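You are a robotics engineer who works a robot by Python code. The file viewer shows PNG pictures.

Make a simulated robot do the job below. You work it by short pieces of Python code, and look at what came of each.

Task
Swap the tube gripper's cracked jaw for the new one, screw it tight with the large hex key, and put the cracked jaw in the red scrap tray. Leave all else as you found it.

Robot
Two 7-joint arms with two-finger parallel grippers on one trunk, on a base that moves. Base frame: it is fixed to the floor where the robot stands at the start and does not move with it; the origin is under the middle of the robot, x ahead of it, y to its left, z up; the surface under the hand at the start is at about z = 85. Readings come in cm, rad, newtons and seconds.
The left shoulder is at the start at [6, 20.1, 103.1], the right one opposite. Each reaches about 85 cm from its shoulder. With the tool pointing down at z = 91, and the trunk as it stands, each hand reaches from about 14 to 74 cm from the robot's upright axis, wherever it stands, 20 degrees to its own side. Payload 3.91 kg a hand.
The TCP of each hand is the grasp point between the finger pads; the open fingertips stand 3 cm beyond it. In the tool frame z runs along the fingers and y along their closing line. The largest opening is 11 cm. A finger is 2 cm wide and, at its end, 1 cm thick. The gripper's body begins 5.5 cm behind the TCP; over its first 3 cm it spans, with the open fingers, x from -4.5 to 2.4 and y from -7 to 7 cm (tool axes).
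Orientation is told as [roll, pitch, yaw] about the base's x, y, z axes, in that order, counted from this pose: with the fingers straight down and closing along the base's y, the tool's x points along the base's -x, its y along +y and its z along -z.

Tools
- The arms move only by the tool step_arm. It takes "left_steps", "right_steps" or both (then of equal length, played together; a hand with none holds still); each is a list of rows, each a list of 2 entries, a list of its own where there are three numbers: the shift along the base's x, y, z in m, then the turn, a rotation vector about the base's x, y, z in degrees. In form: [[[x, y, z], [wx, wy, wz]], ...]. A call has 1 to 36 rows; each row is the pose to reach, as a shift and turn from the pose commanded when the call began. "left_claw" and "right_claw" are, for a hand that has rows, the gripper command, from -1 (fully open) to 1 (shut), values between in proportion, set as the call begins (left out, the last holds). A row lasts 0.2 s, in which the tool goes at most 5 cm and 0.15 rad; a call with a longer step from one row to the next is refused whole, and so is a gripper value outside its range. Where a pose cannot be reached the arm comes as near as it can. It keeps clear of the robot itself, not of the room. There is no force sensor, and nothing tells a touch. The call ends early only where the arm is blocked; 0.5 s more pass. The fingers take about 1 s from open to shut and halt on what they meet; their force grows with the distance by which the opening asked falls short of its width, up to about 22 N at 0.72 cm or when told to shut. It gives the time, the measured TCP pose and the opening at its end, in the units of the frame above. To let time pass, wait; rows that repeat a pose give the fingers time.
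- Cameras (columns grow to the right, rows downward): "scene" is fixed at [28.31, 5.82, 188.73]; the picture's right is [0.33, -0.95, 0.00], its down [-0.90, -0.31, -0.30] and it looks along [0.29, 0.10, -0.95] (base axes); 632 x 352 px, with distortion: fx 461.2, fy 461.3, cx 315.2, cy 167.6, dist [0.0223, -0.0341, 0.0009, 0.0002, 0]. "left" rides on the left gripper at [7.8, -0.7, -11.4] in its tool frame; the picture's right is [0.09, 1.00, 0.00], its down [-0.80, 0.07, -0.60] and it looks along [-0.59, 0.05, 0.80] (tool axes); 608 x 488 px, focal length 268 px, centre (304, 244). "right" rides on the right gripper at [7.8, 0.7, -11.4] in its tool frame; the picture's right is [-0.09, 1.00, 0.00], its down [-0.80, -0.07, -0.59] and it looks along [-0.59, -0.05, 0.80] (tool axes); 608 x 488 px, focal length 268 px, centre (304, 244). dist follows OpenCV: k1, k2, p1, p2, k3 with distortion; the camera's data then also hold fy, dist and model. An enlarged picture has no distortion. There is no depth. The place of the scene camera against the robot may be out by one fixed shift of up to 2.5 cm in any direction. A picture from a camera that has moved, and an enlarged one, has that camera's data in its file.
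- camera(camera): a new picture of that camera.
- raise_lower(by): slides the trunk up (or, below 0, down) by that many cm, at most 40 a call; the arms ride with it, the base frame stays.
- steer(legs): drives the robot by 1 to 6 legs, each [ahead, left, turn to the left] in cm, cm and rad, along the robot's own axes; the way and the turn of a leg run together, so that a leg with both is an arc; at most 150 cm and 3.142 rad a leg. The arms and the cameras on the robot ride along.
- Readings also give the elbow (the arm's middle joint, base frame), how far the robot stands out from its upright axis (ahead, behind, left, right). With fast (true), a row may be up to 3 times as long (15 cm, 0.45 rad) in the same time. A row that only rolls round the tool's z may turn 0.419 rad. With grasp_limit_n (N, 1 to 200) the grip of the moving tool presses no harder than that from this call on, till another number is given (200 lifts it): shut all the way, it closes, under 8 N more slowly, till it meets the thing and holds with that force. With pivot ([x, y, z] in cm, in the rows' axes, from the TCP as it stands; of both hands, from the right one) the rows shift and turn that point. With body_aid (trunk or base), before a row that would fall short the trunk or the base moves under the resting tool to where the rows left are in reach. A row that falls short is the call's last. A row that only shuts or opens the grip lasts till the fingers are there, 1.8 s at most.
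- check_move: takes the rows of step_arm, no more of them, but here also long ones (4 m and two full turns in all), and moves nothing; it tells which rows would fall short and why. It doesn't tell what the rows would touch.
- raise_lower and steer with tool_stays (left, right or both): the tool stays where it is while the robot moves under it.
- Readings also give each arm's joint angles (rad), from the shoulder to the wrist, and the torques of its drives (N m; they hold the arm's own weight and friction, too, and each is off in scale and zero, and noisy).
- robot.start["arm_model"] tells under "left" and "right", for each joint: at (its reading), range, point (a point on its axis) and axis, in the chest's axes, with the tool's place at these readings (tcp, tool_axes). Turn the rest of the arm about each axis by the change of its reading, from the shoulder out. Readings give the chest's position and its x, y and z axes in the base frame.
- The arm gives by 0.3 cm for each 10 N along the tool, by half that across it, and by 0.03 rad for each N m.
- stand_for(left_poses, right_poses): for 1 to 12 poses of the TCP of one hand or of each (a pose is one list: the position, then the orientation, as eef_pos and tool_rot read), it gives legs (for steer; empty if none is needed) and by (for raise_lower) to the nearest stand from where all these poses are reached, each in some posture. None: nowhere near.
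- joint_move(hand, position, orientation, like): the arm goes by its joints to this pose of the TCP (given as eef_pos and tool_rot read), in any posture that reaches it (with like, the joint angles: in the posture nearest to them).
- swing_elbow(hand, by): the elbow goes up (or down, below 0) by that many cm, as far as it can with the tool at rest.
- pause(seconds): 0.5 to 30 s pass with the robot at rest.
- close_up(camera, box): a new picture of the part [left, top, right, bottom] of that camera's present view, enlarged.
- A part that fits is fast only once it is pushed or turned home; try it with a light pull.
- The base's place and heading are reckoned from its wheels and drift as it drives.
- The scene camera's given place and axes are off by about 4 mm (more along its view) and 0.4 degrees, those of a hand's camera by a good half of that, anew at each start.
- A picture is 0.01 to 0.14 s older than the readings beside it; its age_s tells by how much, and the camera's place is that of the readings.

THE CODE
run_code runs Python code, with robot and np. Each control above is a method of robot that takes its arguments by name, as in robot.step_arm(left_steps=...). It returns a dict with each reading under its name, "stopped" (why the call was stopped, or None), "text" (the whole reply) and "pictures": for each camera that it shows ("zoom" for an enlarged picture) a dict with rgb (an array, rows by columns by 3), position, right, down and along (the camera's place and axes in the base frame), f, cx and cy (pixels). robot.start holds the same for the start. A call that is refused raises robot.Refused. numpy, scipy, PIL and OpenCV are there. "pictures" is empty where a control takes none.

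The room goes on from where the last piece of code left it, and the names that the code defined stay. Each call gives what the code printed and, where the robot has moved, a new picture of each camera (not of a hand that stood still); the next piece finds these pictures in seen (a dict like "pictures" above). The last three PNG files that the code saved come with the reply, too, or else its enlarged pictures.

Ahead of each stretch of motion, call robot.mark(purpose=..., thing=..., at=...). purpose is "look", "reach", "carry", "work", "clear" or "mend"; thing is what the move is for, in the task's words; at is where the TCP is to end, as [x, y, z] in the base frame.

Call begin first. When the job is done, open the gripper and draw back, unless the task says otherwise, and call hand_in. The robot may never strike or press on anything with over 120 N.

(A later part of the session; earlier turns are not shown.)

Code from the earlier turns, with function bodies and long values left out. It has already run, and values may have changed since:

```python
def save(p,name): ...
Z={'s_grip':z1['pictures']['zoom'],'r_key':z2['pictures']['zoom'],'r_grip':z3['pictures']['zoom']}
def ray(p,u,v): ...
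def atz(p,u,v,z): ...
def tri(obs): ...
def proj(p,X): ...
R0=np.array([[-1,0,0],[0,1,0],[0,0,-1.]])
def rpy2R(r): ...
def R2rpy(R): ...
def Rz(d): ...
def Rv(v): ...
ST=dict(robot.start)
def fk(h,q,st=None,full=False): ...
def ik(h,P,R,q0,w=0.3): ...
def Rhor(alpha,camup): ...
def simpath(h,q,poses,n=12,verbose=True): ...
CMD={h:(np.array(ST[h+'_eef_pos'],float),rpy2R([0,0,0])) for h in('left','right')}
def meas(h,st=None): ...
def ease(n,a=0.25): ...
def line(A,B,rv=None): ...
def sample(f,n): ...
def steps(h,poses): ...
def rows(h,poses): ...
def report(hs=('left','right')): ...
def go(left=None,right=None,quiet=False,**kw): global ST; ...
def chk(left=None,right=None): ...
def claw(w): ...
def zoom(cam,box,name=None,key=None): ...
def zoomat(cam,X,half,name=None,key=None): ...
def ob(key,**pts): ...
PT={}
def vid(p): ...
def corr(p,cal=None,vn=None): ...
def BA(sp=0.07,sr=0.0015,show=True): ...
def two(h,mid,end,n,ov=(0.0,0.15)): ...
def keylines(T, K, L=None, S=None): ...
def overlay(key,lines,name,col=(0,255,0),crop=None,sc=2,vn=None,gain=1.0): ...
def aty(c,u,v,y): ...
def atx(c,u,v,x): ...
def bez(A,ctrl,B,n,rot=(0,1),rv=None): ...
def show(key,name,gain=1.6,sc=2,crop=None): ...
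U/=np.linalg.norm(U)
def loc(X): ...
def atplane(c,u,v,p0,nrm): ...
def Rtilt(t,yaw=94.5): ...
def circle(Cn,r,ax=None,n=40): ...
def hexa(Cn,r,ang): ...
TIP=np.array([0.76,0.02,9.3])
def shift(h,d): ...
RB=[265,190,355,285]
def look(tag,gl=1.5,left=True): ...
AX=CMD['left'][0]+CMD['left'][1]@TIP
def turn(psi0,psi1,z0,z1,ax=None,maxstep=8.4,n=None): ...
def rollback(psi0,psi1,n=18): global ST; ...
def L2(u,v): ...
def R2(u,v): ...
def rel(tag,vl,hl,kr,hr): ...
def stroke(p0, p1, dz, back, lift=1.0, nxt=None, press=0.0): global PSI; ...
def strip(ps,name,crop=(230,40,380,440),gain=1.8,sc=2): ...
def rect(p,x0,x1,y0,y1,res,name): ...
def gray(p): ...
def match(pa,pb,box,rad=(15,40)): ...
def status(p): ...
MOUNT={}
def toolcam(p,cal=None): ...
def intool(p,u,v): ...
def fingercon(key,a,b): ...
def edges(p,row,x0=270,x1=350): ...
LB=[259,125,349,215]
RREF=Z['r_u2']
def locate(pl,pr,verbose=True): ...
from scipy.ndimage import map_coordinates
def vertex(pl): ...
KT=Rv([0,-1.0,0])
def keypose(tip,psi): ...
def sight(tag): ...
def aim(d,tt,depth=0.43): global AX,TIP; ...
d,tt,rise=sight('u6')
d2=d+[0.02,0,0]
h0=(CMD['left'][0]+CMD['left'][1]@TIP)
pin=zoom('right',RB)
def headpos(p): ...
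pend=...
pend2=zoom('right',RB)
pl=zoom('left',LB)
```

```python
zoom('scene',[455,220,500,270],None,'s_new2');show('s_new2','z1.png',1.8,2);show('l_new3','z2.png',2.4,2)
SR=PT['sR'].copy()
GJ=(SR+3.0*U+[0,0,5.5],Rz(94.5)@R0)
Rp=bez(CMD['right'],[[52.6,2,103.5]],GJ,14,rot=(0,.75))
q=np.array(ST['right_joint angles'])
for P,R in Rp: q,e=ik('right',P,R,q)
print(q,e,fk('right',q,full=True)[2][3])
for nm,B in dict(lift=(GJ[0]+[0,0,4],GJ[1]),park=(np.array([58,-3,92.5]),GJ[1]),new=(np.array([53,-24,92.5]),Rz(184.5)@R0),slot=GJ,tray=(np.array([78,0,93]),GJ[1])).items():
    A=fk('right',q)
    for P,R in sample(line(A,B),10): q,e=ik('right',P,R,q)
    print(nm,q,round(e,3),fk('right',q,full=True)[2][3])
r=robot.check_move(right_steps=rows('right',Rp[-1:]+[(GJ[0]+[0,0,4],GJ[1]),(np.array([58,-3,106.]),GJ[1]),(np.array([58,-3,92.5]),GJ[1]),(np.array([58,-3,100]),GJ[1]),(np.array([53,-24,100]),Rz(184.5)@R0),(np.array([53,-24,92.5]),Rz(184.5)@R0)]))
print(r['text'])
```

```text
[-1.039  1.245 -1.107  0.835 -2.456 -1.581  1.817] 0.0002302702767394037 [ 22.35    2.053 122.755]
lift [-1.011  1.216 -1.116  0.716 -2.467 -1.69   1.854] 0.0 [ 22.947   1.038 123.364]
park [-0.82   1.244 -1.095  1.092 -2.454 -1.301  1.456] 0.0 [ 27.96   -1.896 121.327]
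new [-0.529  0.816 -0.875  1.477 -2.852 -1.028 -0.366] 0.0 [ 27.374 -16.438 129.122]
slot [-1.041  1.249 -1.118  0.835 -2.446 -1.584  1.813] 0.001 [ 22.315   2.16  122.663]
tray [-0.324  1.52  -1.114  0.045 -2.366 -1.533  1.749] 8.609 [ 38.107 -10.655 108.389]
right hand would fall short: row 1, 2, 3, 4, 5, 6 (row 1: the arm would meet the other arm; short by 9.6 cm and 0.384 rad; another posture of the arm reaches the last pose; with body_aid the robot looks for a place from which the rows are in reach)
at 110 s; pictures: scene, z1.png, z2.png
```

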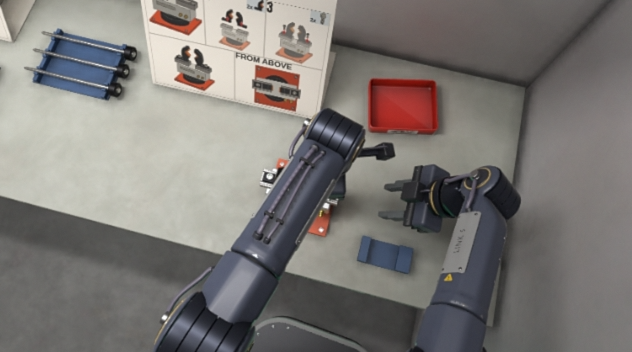

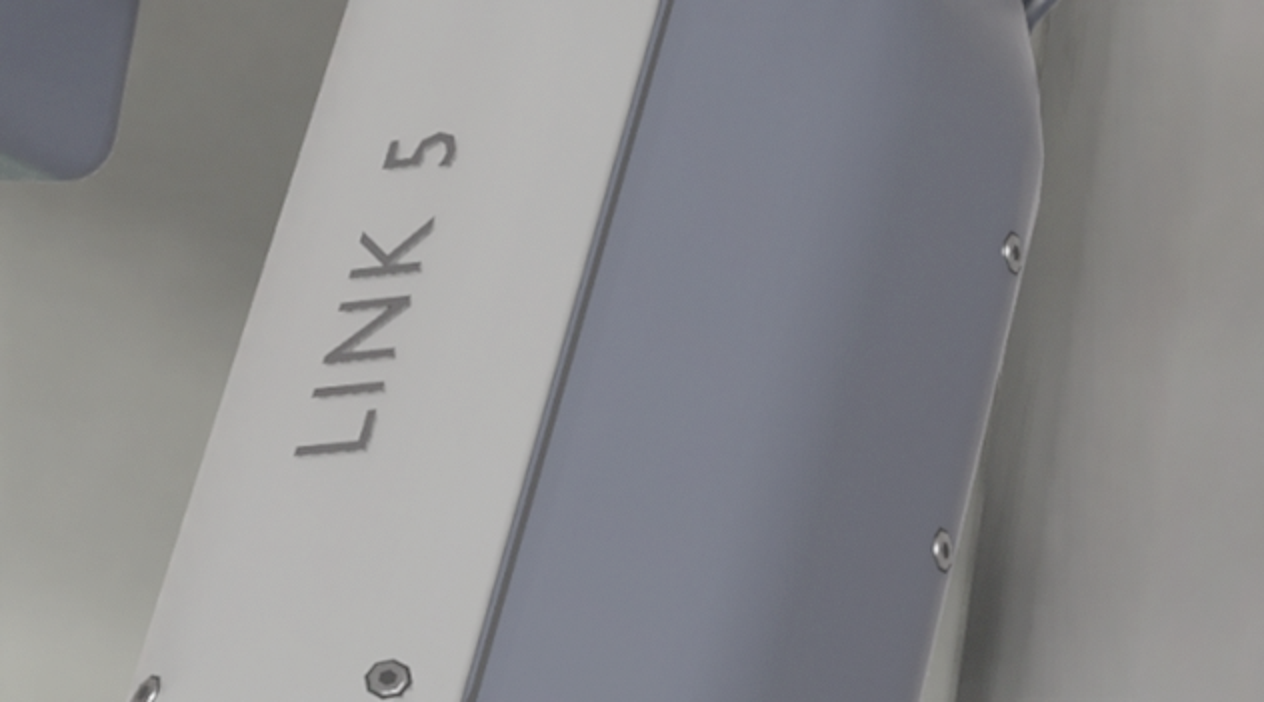

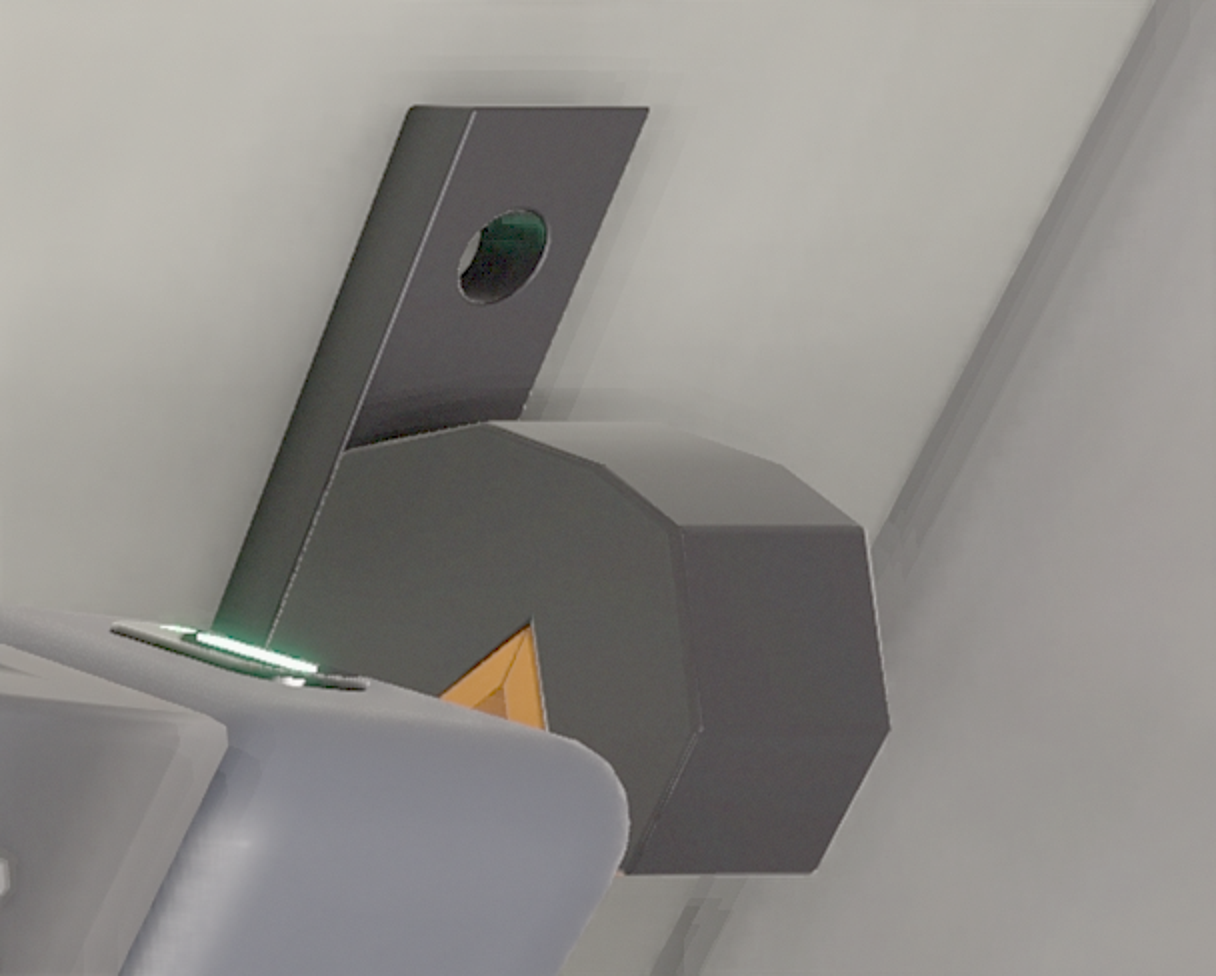

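```python
ob('l_new3',nH=(251.5,128.5),nFa=(237.5,55),nFb=(325,54),nT2a=(350.5,365,2),nT2b=(444.5,364.5,2),nT1a=(318.5,436,2),nT1b=(408,436.5,2),nT3a=(340.5,263.5,2),nT3b=(432,263.5,2))
ob('s_new',nH=(284,120),nFa=(263,80),nFb=(315,91),nT1a=(303,221,2),nT1b=(360,235,2),nT2a=(307,183,2),nT2b=(364,196,2),nT3a=(301,143,2),nT3b=(355,157,2))
BA(sp=0.09,show=False)
for n in PT:
    if n[0]=='n': print(n,PT[n])
print('sR',PT['sR'],'T2',PT['T2f'])
c=corr(Z['l_new3']);print('foot bottom corner',atplane(c,206,53,PT['nFa'],np.array([-.08,1,0])),'table edge',atz(c,578,2,85.1),atz(c,436,272,85.1),'wall',)
def camof(h,P,R):
    o,M=MOUNT[h];return dict(position=P+R@o,right=R@M[:,0],down=R@M[:,1],along=R@M[:,2],f=267.5,cx=304,cy=244)
for P,psi in(([43,25,105],10),([43,25,105],25),([45,27,106],25),([42,27,106],0),([42,27,106],15)):
    c=camof('left',np.array(P,float),Rz(psi)@R0);print(P,psi,c['position'],proj(c,SR+[0,0,-1]),proj(c,SR+[0,0,3]))
```

```text
nFa [ 57.105 -22.714  86.012]
nFb [ 57.314 -24.67   85.973]
nH [ 55.844 -23.8    86.037]
nT1a [ 50.814 -23.329  93.198]
nT1b [ 50.967 -25.319  93.048]
nT2a [ 52.147 -23.156  93.188]
nT2b [ 52.331 -25.143  93.066]
nT3a [ 53.757 -23.01   91.724]
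nT3b [ 53.927 -24.981  91.573]
sR [52.141  9.014 97.061] T2 [ 52.764  12.667 103.329]
foot bottom corner [ 57.132 -22.712  84.89 ] table edge [ 58.787 -30.333  85.1  ] [ 53.475 -30.708  85.1  ] wall
[43, 25, 105] 10 [ 35.44   22.956 116.4  ] [103.736 221.275] [ 72.412 248.616]
[43, 25, 105] 25 [ 36.227  21.069 116.4  ] [ 68.981 169.22 ] [ 26.347 191.483]
[45, 27, 106] 25 [ 38.227  23.069 117.4  ] [ 49.742 129.079] [  1.385 144.783]
[42, 27, 106] 0 [ 34.2  26.3 117.4] [116.787 248.737] [ 91.325 276.248]
[42, 27, 106] 15 [ 34.647  24.305 117.4  ] [ 75.144 202.718] [ 39.384 227.13 ]
at 110 s; pictures: none, as the robot has not moved
```

```python
SR=PT['sR'].copy()
zoom('scene',[375,155,475,245],None,'s_rhand');show('s_rhand','z1.png',1.8,2)
GJ=(SR+3.0*U+[0.1,0,5.5],Rz(94.5)@R0)
LW=(np.array([42,27,105.]),Rz(10)@R0@KT)
up=[keypose(AX,106)]+[keypose(AX+[0,0,z],106) for z in(0.4,1.1,2.0)]
Lp=up+bez(up[-1],[up[-1][0]+[-6,-1,3],[41,12,110]],LW,20)
Rp=[CMD['right']]*11+bez(CMD['right'],[[52.7,2,103.5]],GJ,13,rot=(0,.75))
print(np.array([P+R@TIP for P,R in Lp])[:16])
chk(Lp,Rp)
more=[(GJ[0]+[0,0,4],GJ[1]),(np.array([58,-3,106.]),GJ[1]),(np.array([58,-3,92.5]),GJ[1]),(np.array([58,-3,100]),GJ[1]),(np.array([53,-24,100]),Rz(186)@R0),(np.array([52.9,-24.1,92.3]),Rz(186)@R0),(np.array([53,-24,100]),Rz(186)@R0),(GJ[0]+[0,0,4],GJ[1]),GJ]
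print(robot.check_move(left_steps=rows('left',Lp+[LW]*len(more)),right_steps=rows('right',Rp+more))['text'])
```

```text
[[ 52.409   9.034  97.316]
 [ 52.409   9.034  97.716]
 [ 52.409   9.034  98.416]
 [ 52.409   9.034  99.316]
 [ 52.116   8.985  99.45 ]
 [ 51.592   8.914  99.675]
 [ 50.844   8.851  99.963]
 [ 49.882   8.843 100.276]
 [ 48.783   8.95  100.552]
 [ 47.725   9.192 100.731]
 [ 46.718   9.579 100.813]
 [ 45.768  10.122 100.801]
 [ 44.885  10.831 100.696]
 [ 44.075  11.715 100.5  ]
 [ 43.348  12.784 100.215]
 [ 42.711  14.049  99.843]]
L (np.float64(2.2), 0.102)
R (np.float64(1.7), 0.076)
every row is in reach
every row is in reach
at 110 s; pictures: scene, z1.png
```

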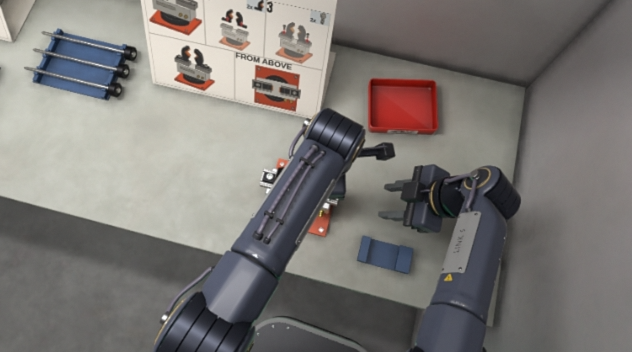

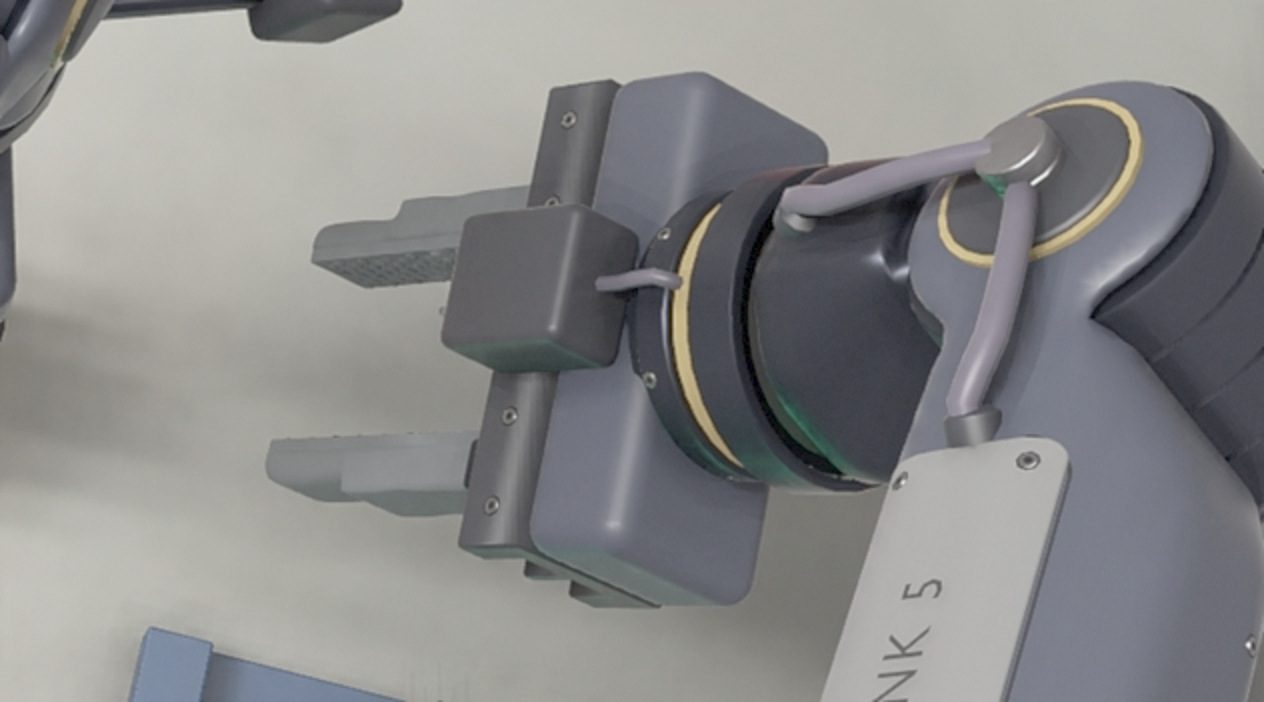

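```python
AX_FREE=AX.copy()
robot.mark(purpose='reach',thing='cracked jaw',at=list(GJ[0]))
go(Lp,Rp,right_claw=claw(4.2))
zoomat('right',SR+[0,1,0.5],75,None,'r_gj1');zoomat('left',SR+[0,1.5,1.5],60,None,'l_gj1')
show('r_gj1','z1.png',1.8);show('l_gj1','z2.png',1.8)
```

```text
left P [ 41.92  27.04 104.98] dP [-0.08  0.04 -0.02] dR(deg) [0.125 0.281 0.029] w 0.55 
   q [-0.485, 0.195, -0.515, 1.719, -0.274, 1.241, 0.241] tq [-3.69, -4.91, 2.19, -5.27, 0.08, 0.02, -0.05] elbow [11.72, 28.62, 135.15]
right P [ 52.01  11.85 102.7 ] dP [ 0.005 -0.155  0.139] dR(deg) [ 0.022 -0.286 -0.019] w 4.16 
   q [-1.045, 1.237, -1.11, 0.846, -2.457, -1.576, 1.812] tq [-5.61, -20.66, -2.05, -5.59, 0.05, -0.13, 0.04] elbow [21.98, 2.36, 123.13]
clock 116.0 chest [0.21, 0.09, 103.15] stopped None
at 116 s; pictures: scene, right, left, z1.png, z2.png
```

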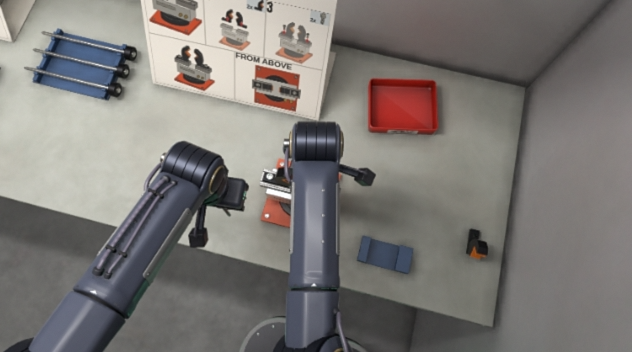

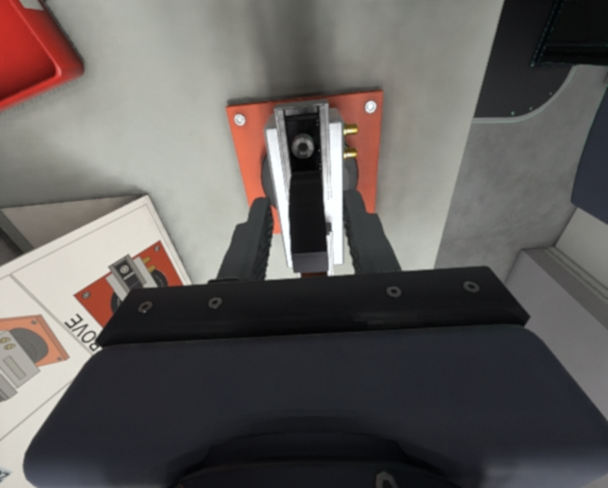

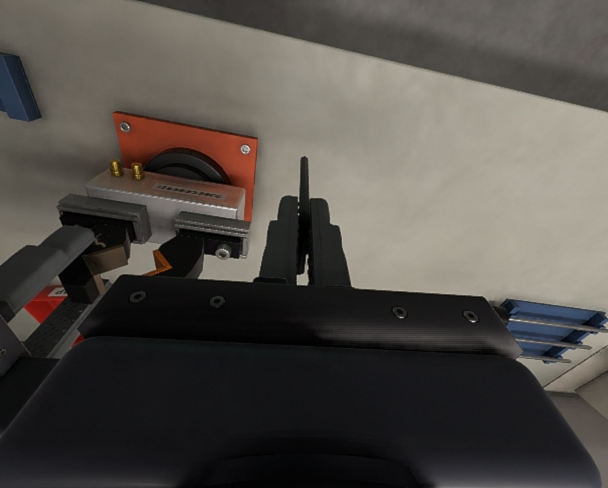

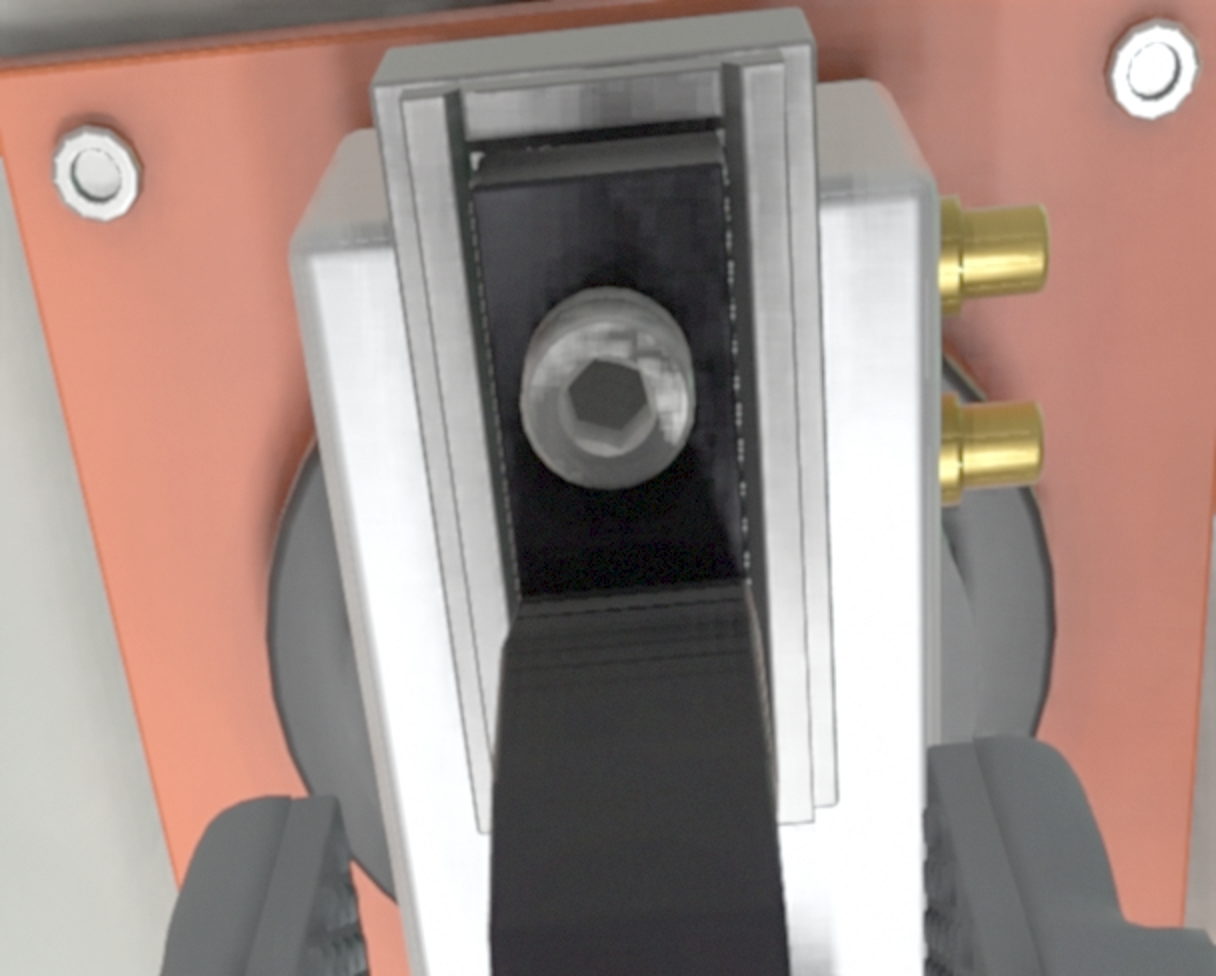

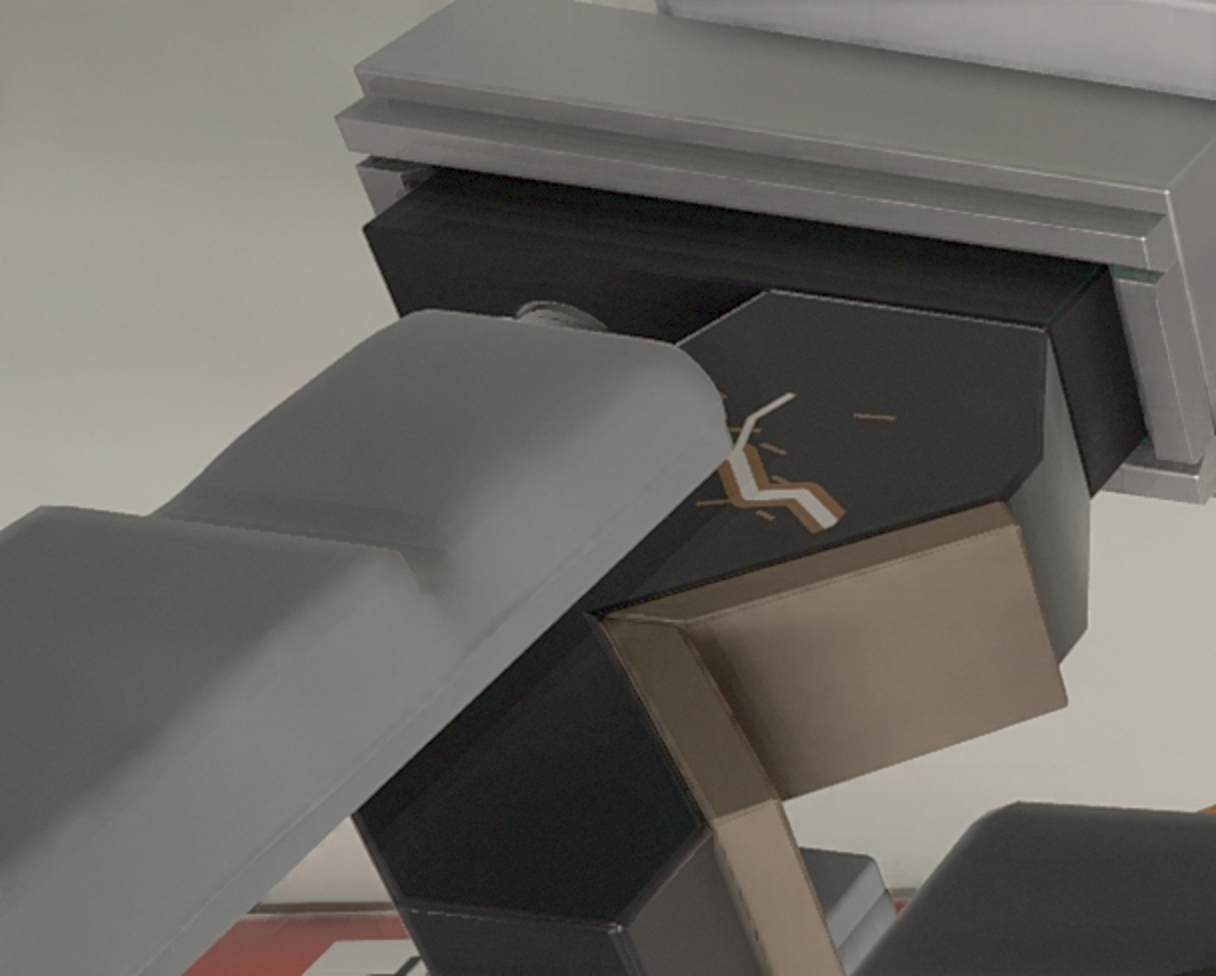

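```python
go(right=[CMD['right']],right_claw=1.0)
JB=[255,95,355,215]
zoom('right',JB,None,'r_gj2');zoom('left',[40,180,160,280],None,'l_gj2')
SLOT_CMD=CMD['right'];SLOT_MEAS=meas('right');SLOT_TQ=ST['right_joint torques']
robot.mark(purpose='carry',thing='cracked jaw',at=[58,-3,92.3])
go(right=sample(line(CMD['right'],shift('right',[0,0,1.5])),5))
zoom('right',JB,None,'r_gj3');zoom('left',[40,180,160,280],None,'l_gj3')
show('r_gj2','z1.png',2.0,1);show('r_gj3','z2.png',2.0,1);show('l_gj3','z3.png',2.0,2)
```

```text
right P [ 51.99  11.9  102.72] dP [-0.015 -0.105  0.159] dR(deg) [-0.171 -0.014  0.038] w 1.99 
   q [-1.044, 1.239, -1.11, 0.841, -2.457, -1.581, 1.813] tq [-6.18, -21.71, -2.22, -5.23, -0.05, 0.05, 0.0] elbow [22.26, 2.03, 123.14]
clock 117.0 chest [0.2, 0.1, 103.15] stopped None
right P [ 51.91  11.96 104.16] dP [-0.095 -0.045  0.099] dR(deg) [-0.171 -0.014  0.038] w 1.98 
   q [-1.037, 1.227, -1.117, 0.806, -2.461, -1.62, 1.824] tq [-7.48, -24.18, -2.63, -6.17, -0.04, -0.06, -0.03] elbow [22.17, 1.82, 123.31]
clock 118.4 chest [0.23, 0.1, 103.14] stopped None
at 118 s; pictures: scene, right, z1.png, z2.png, z3.png
```

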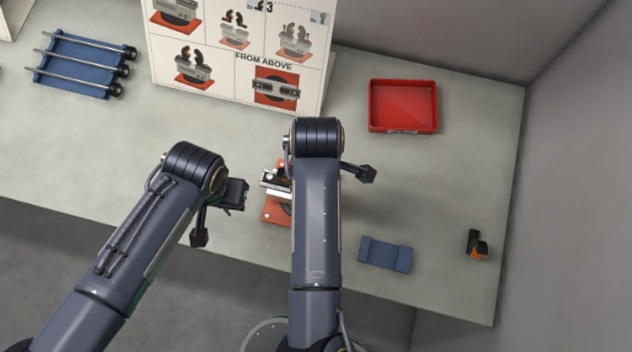

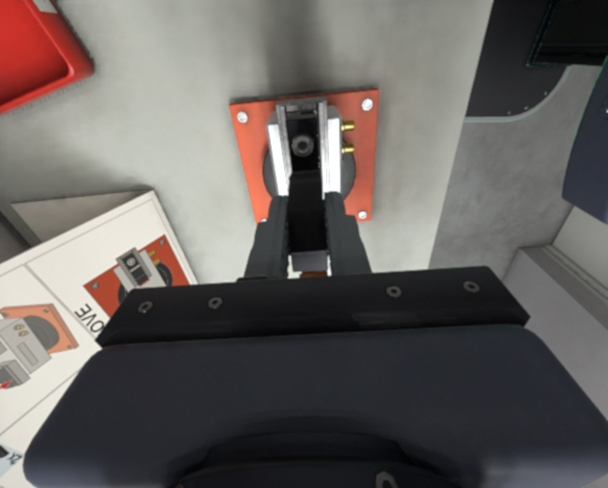

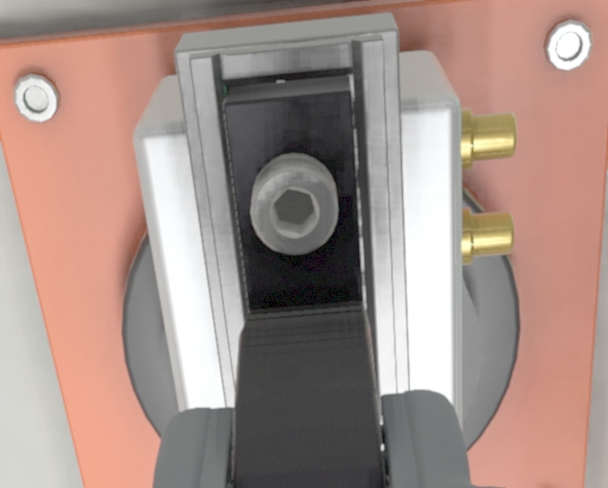

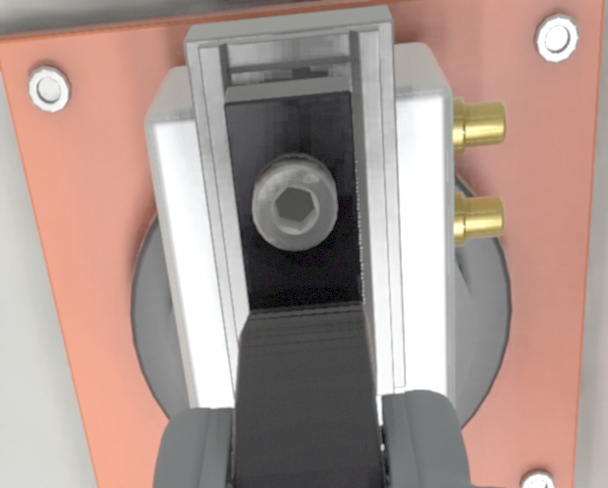

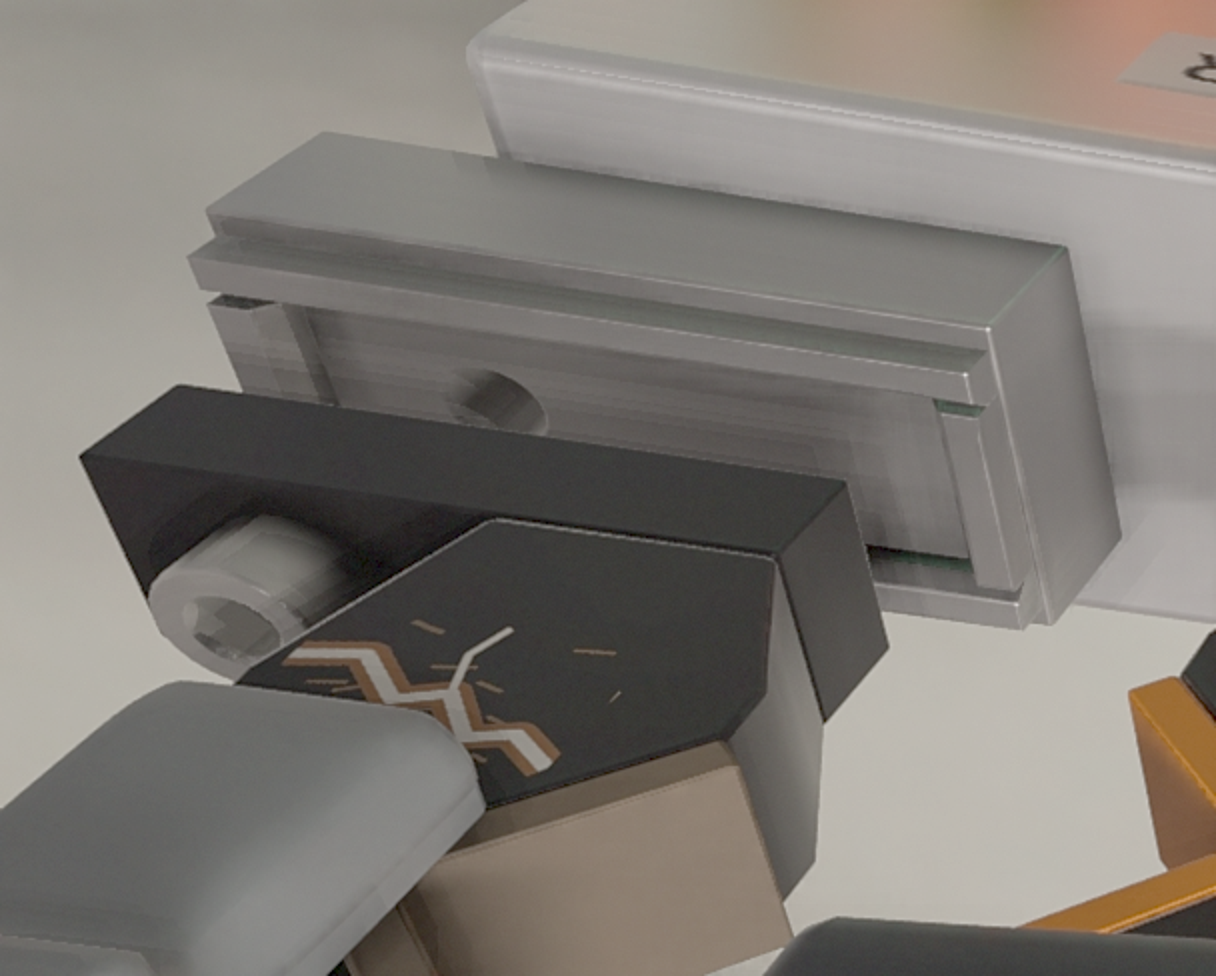

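```python
PARK=(np.array([58,-8,92.22]),Rz(190)@R0)
Rp=bez(CMD['right'],[[52,11.5,108],[55,0,108],[58,-8,107],[58,-8,98]],(PARK[0]+[0,0,1.2],PARK[1]),20,rot=(0.12,.8))
Rp+=[(PARK[0]+[0,0,z],PARK[1]) for z in(0.85,0.5,0.2,0)]
print(np.array([P for P,R in Rp])[:12]);t=robot.check_move(right_steps=rows('right',Rp))['text'];print(steps('right',Rp),t)
if 'every row' in t:
    robot.mark(purpose='carry',thing='cracked jaw',at=list(PARK[0]))
    go(right=Rp)
    zoom('right',JB,None,'r_pk1');zoom('left',[40,180,160,280],None,'l_slot1');zoom('scene',[295,165,355,215],None,'s_slot1')
    show('r_pk1','z1.png',2.0,1);show('l_slot1','z2.png',1.5,2);show('s_slot1','z3.png',1.0,2)
```

```text
[[ 52.012  11.941 104.352]
 [ 52.056  11.708 104.832]
 [ 52.19   11.13  105.43 ]
 [ 52.47   10.021 106.05 ]
 [ 52.923   8.33  106.559]
 [ 53.471   6.364 106.834]
 [ 54.08    4.258 106.874]
 [ 54.714   2.128 106.677]
 [ 55.342   0.072 106.235]
 [ 55.938  -1.828 105.546]
 [ 56.478  -3.512 104.612]
 [ 56.946  -4.935 103.44 ]]
(np.float64(2.23), 0.149) every row is in reach
right P [57.87 -8.1  92.67] dP [-0.13 -0.1   0.45] dR(deg) [-0.073 -0.246  0.118] w 1.98 
   q [-0.773, 1.162, -1.073, 1.183, -2.515, -1.246, -0.297] tq [-6.91, -17.34, -1.68, -5.18, 0.23, -0.09, 0.04] elbow [28.19, -4.36, 122.96]
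clock 123.6 chest [0.3, 0.08, 102.99] stopped None
at 124 s; pictures: scene, right, z1.png, z2.png, z3.png
```

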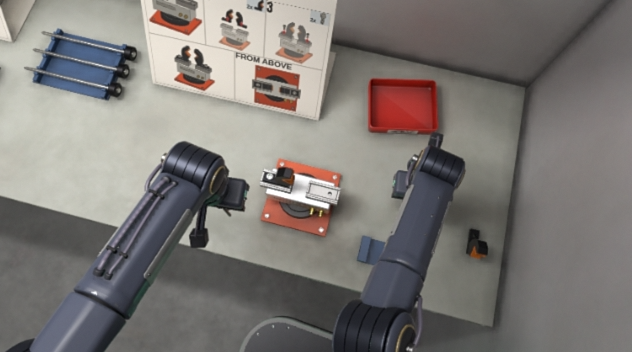

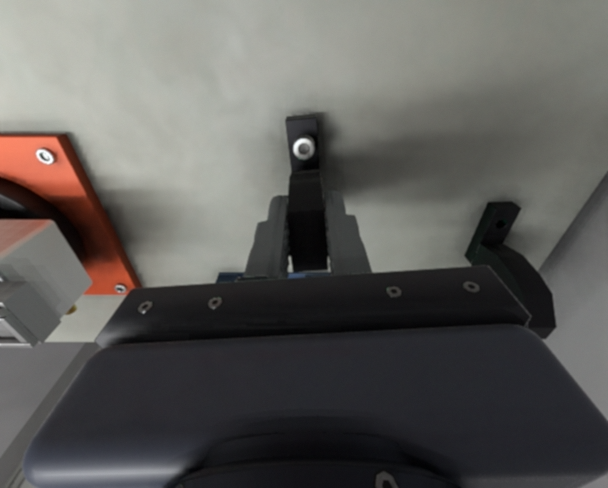

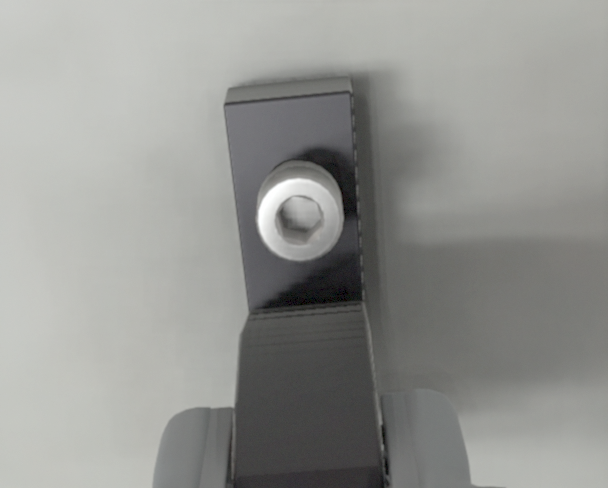

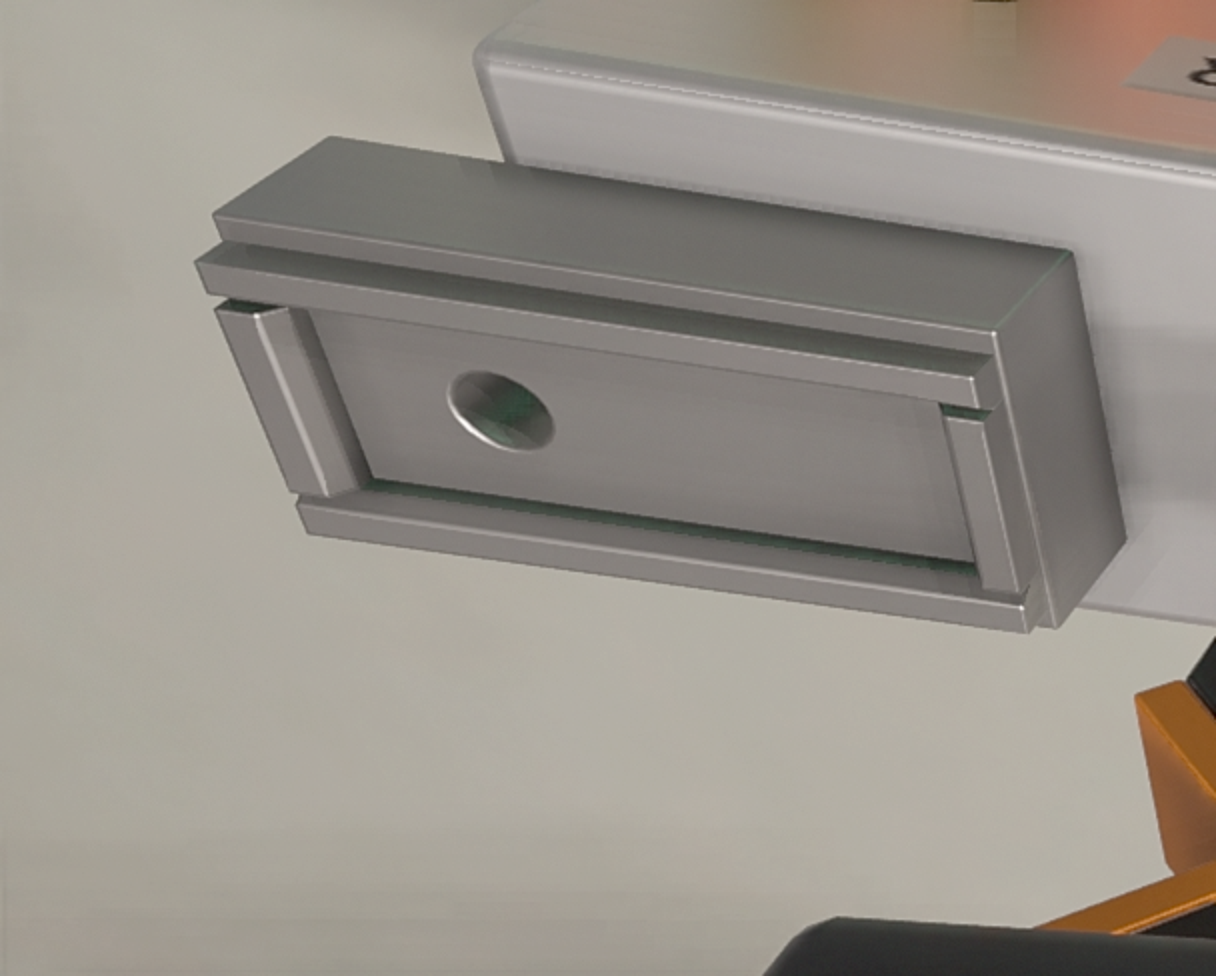

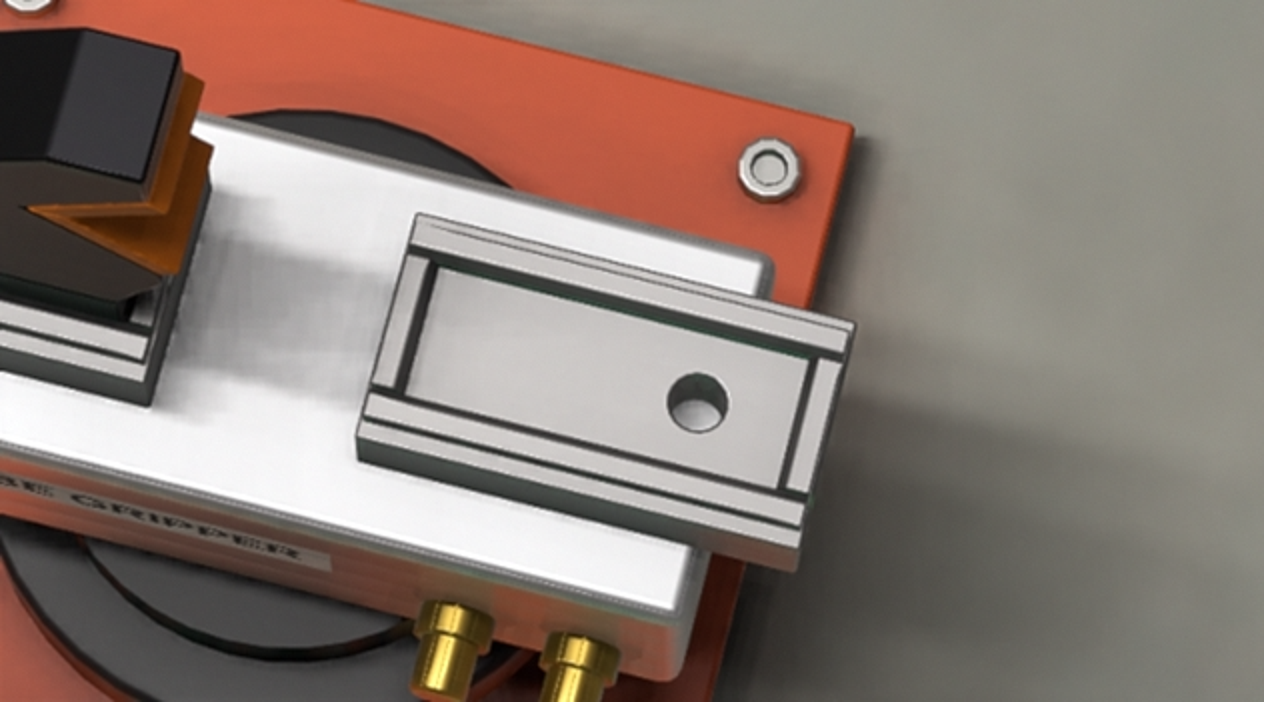

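```python
zoom('right',[455,190,555,275],None,'r_new4');show('r_new4','z1.png',2.4,2)
c=corr(Z['r_new4']);print(proj(c,PT['nH'])*2,proj(c,PT['nFa'])*2,proj(c,PT['nFb'])*2)
print('hole from slot views',tri([(corr(Z['l_slot1']),250,205),(corr(Z['s_slot1']),349,201.5)]))
tc=toolcam(Z['r_gj2']);print('foot corners in tool (slot)',atz(tc,224,104,6.46),atz(tc,350,92,6.46))
```

```text
[593.031 371.716] [532.908 196.87 ] [828.172 187.413]
hole from slot views (array([52.101,  9.005, 95.134]), [0.008, 0.008])
foot corners in tool (slot) [ 4.366 -0.953  6.46 ] [4.359 0.973 6.46 ]
at 124 s; pictures: z1.png
```

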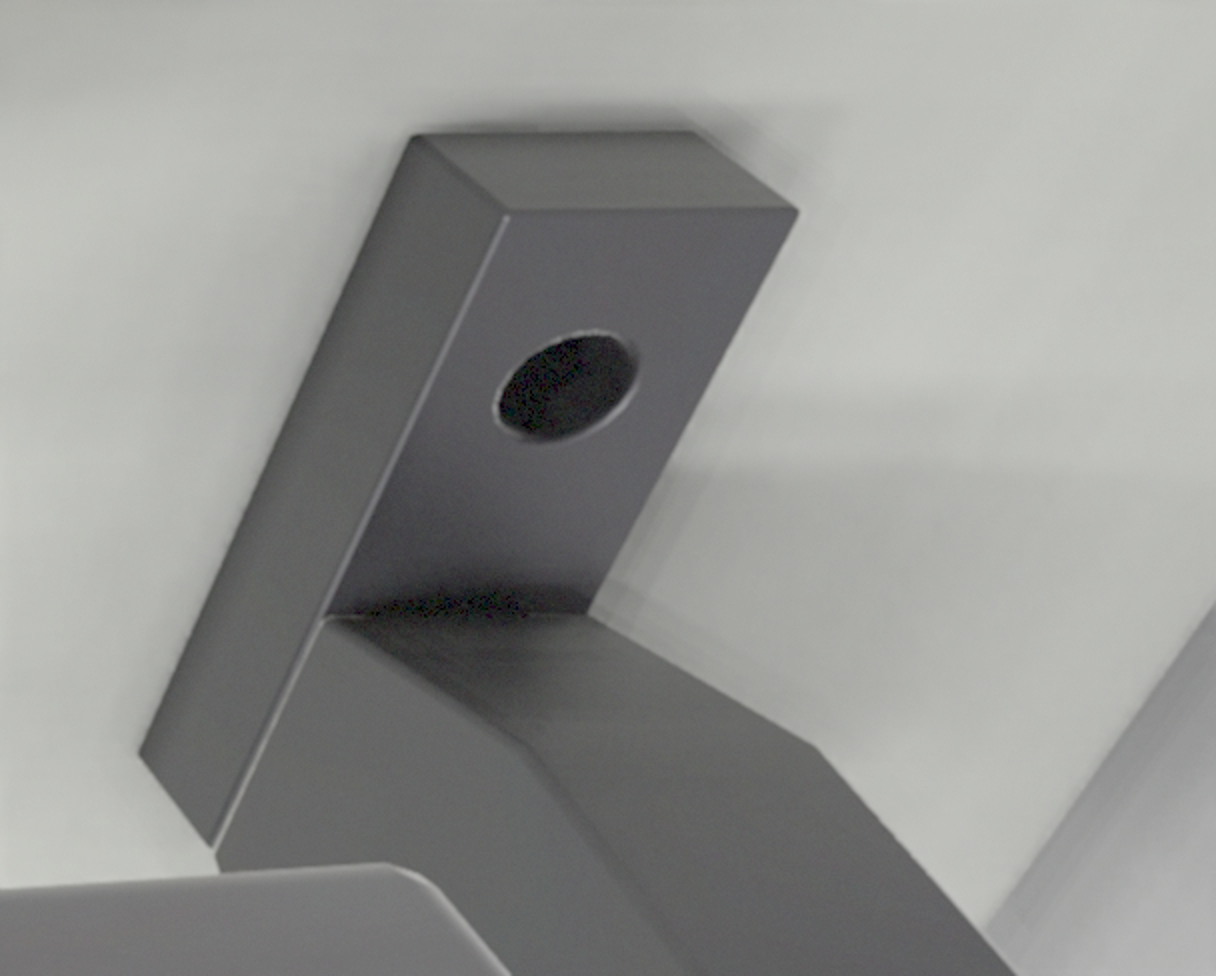

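```python
c=corr(Z['r_new4']);zt=86.15
fa,fb,hh,ie=[atz(c,u/2,v/2,zt) for u,v in[(507,214),(800,211),(567,386),(213,849)]];print(fa,fb,hh,ie,'dir',np.degrees(np.arctan2(*(ie-fa)[[1,0]]))%360,'len',np.linalg.norm(ie-fa))
yawN=186.0;dN=np.array([np.cos(np.radians(yawN)),np.sin(np.radians(yawN)),0])
hN=(hh+PT['nH'])/2
NEW=(np.array([*(hN+3.0*dN)[:2],92.45])+[0.1,0.08,0],Rz(yawN)@R0);print(NEW[0])
Rp=[(PARK[0]+[0,0,z],PARK[1]) for z in(0.5,1.5,3.0,4.6)]
Rp+=bez(Rp[-1],[[58,-8,100.5],[53,-24,102.5],[NEW[0][0],NEW[0][1],98.5]],NEW,15,rot=(0,.6))
print(np.array([P for P,R in Rp]));t=robot.check_move(right_steps=rows('right',Rp))['text'];print(steps('right',Rp),t)
if 'every row' in t:
    robot.mark(purpose='clear',thing='cracked jaw',at=[58,-8,97])
    go(right=[(PARK[0]+[0,0,0.25],PARK[1])],right_claw=claw(4.2),quiet=True)
    zoom('right',JB,None,'r_pk2')
    robot.mark(purpose='reach',thing='new jaw',at=list(NEW[0]))
    go(right=Rp)
    zoom('right',JB,None,'r_nj1');show('r_nj1','z1.png',2.0,2);zoomat('scene',[59,-8,88],30,None,'s_pk');show('s_pk','z2.png',1.5,2)
```

```text
[ 57.034 -22.489  86.15 ] [ 57.212 -24.412  86.15 ] [ 55.781 -23.578  86.15 ] [ 51.545 -23.027  86.15 ] dir 185.5961511819069 len 5.515391607632394
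[ 52.929 -23.923  92.45 ]
[[ 58.     -8.     92.72 ]
 [ 58.     -8.     93.72 ]
 [ 58.     -8.     95.22 ]
 [ 58.     -8.     96.82 ]
 [ 57.985  -8.049  97.154]
 [ 57.874  -8.402  97.766]
 [ 57.551  -9.433  98.574]
 [ 56.973 -11.277  99.369]
 [ 56.281 -13.475  99.913]
 [ 55.556 -15.773 100.18 ]
 [ 54.861 -17.967 100.148]
 [ 54.244 -19.905  99.808]
 [ 53.738 -21.483  99.156]
 [ 53.36  -22.649  98.199]
 [ 53.111 -23.402  96.953]
 [ 52.979 -23.791  95.44 ]
 [ 52.937 -23.906  94.028]
 [ 52.929 -23.922  93.001]
 [ 52.929 -23.923  92.45 ]]
(np.float64(2.42), 0.009) every row is in reach
right P [ 52.87 -24.    92.54] dP [-0.059 -0.077  0.09 ] dR(deg) [0.051 0.063 0.05 ] w 4.18 
   q [-0.67, 0.988, -1.211, 1.487, -2.513, -1.129, -0.625] tq [-6.99, -15.39, -2.28, -4.97, 0.06, 0.07, -0.01] elbow [28.35, -10.06, 126.73]
clock 128.5 chest [0.26, 0.06, 103.11] stopped None
at 129 s; pictures: scene, right, z1.png, z2.png
```

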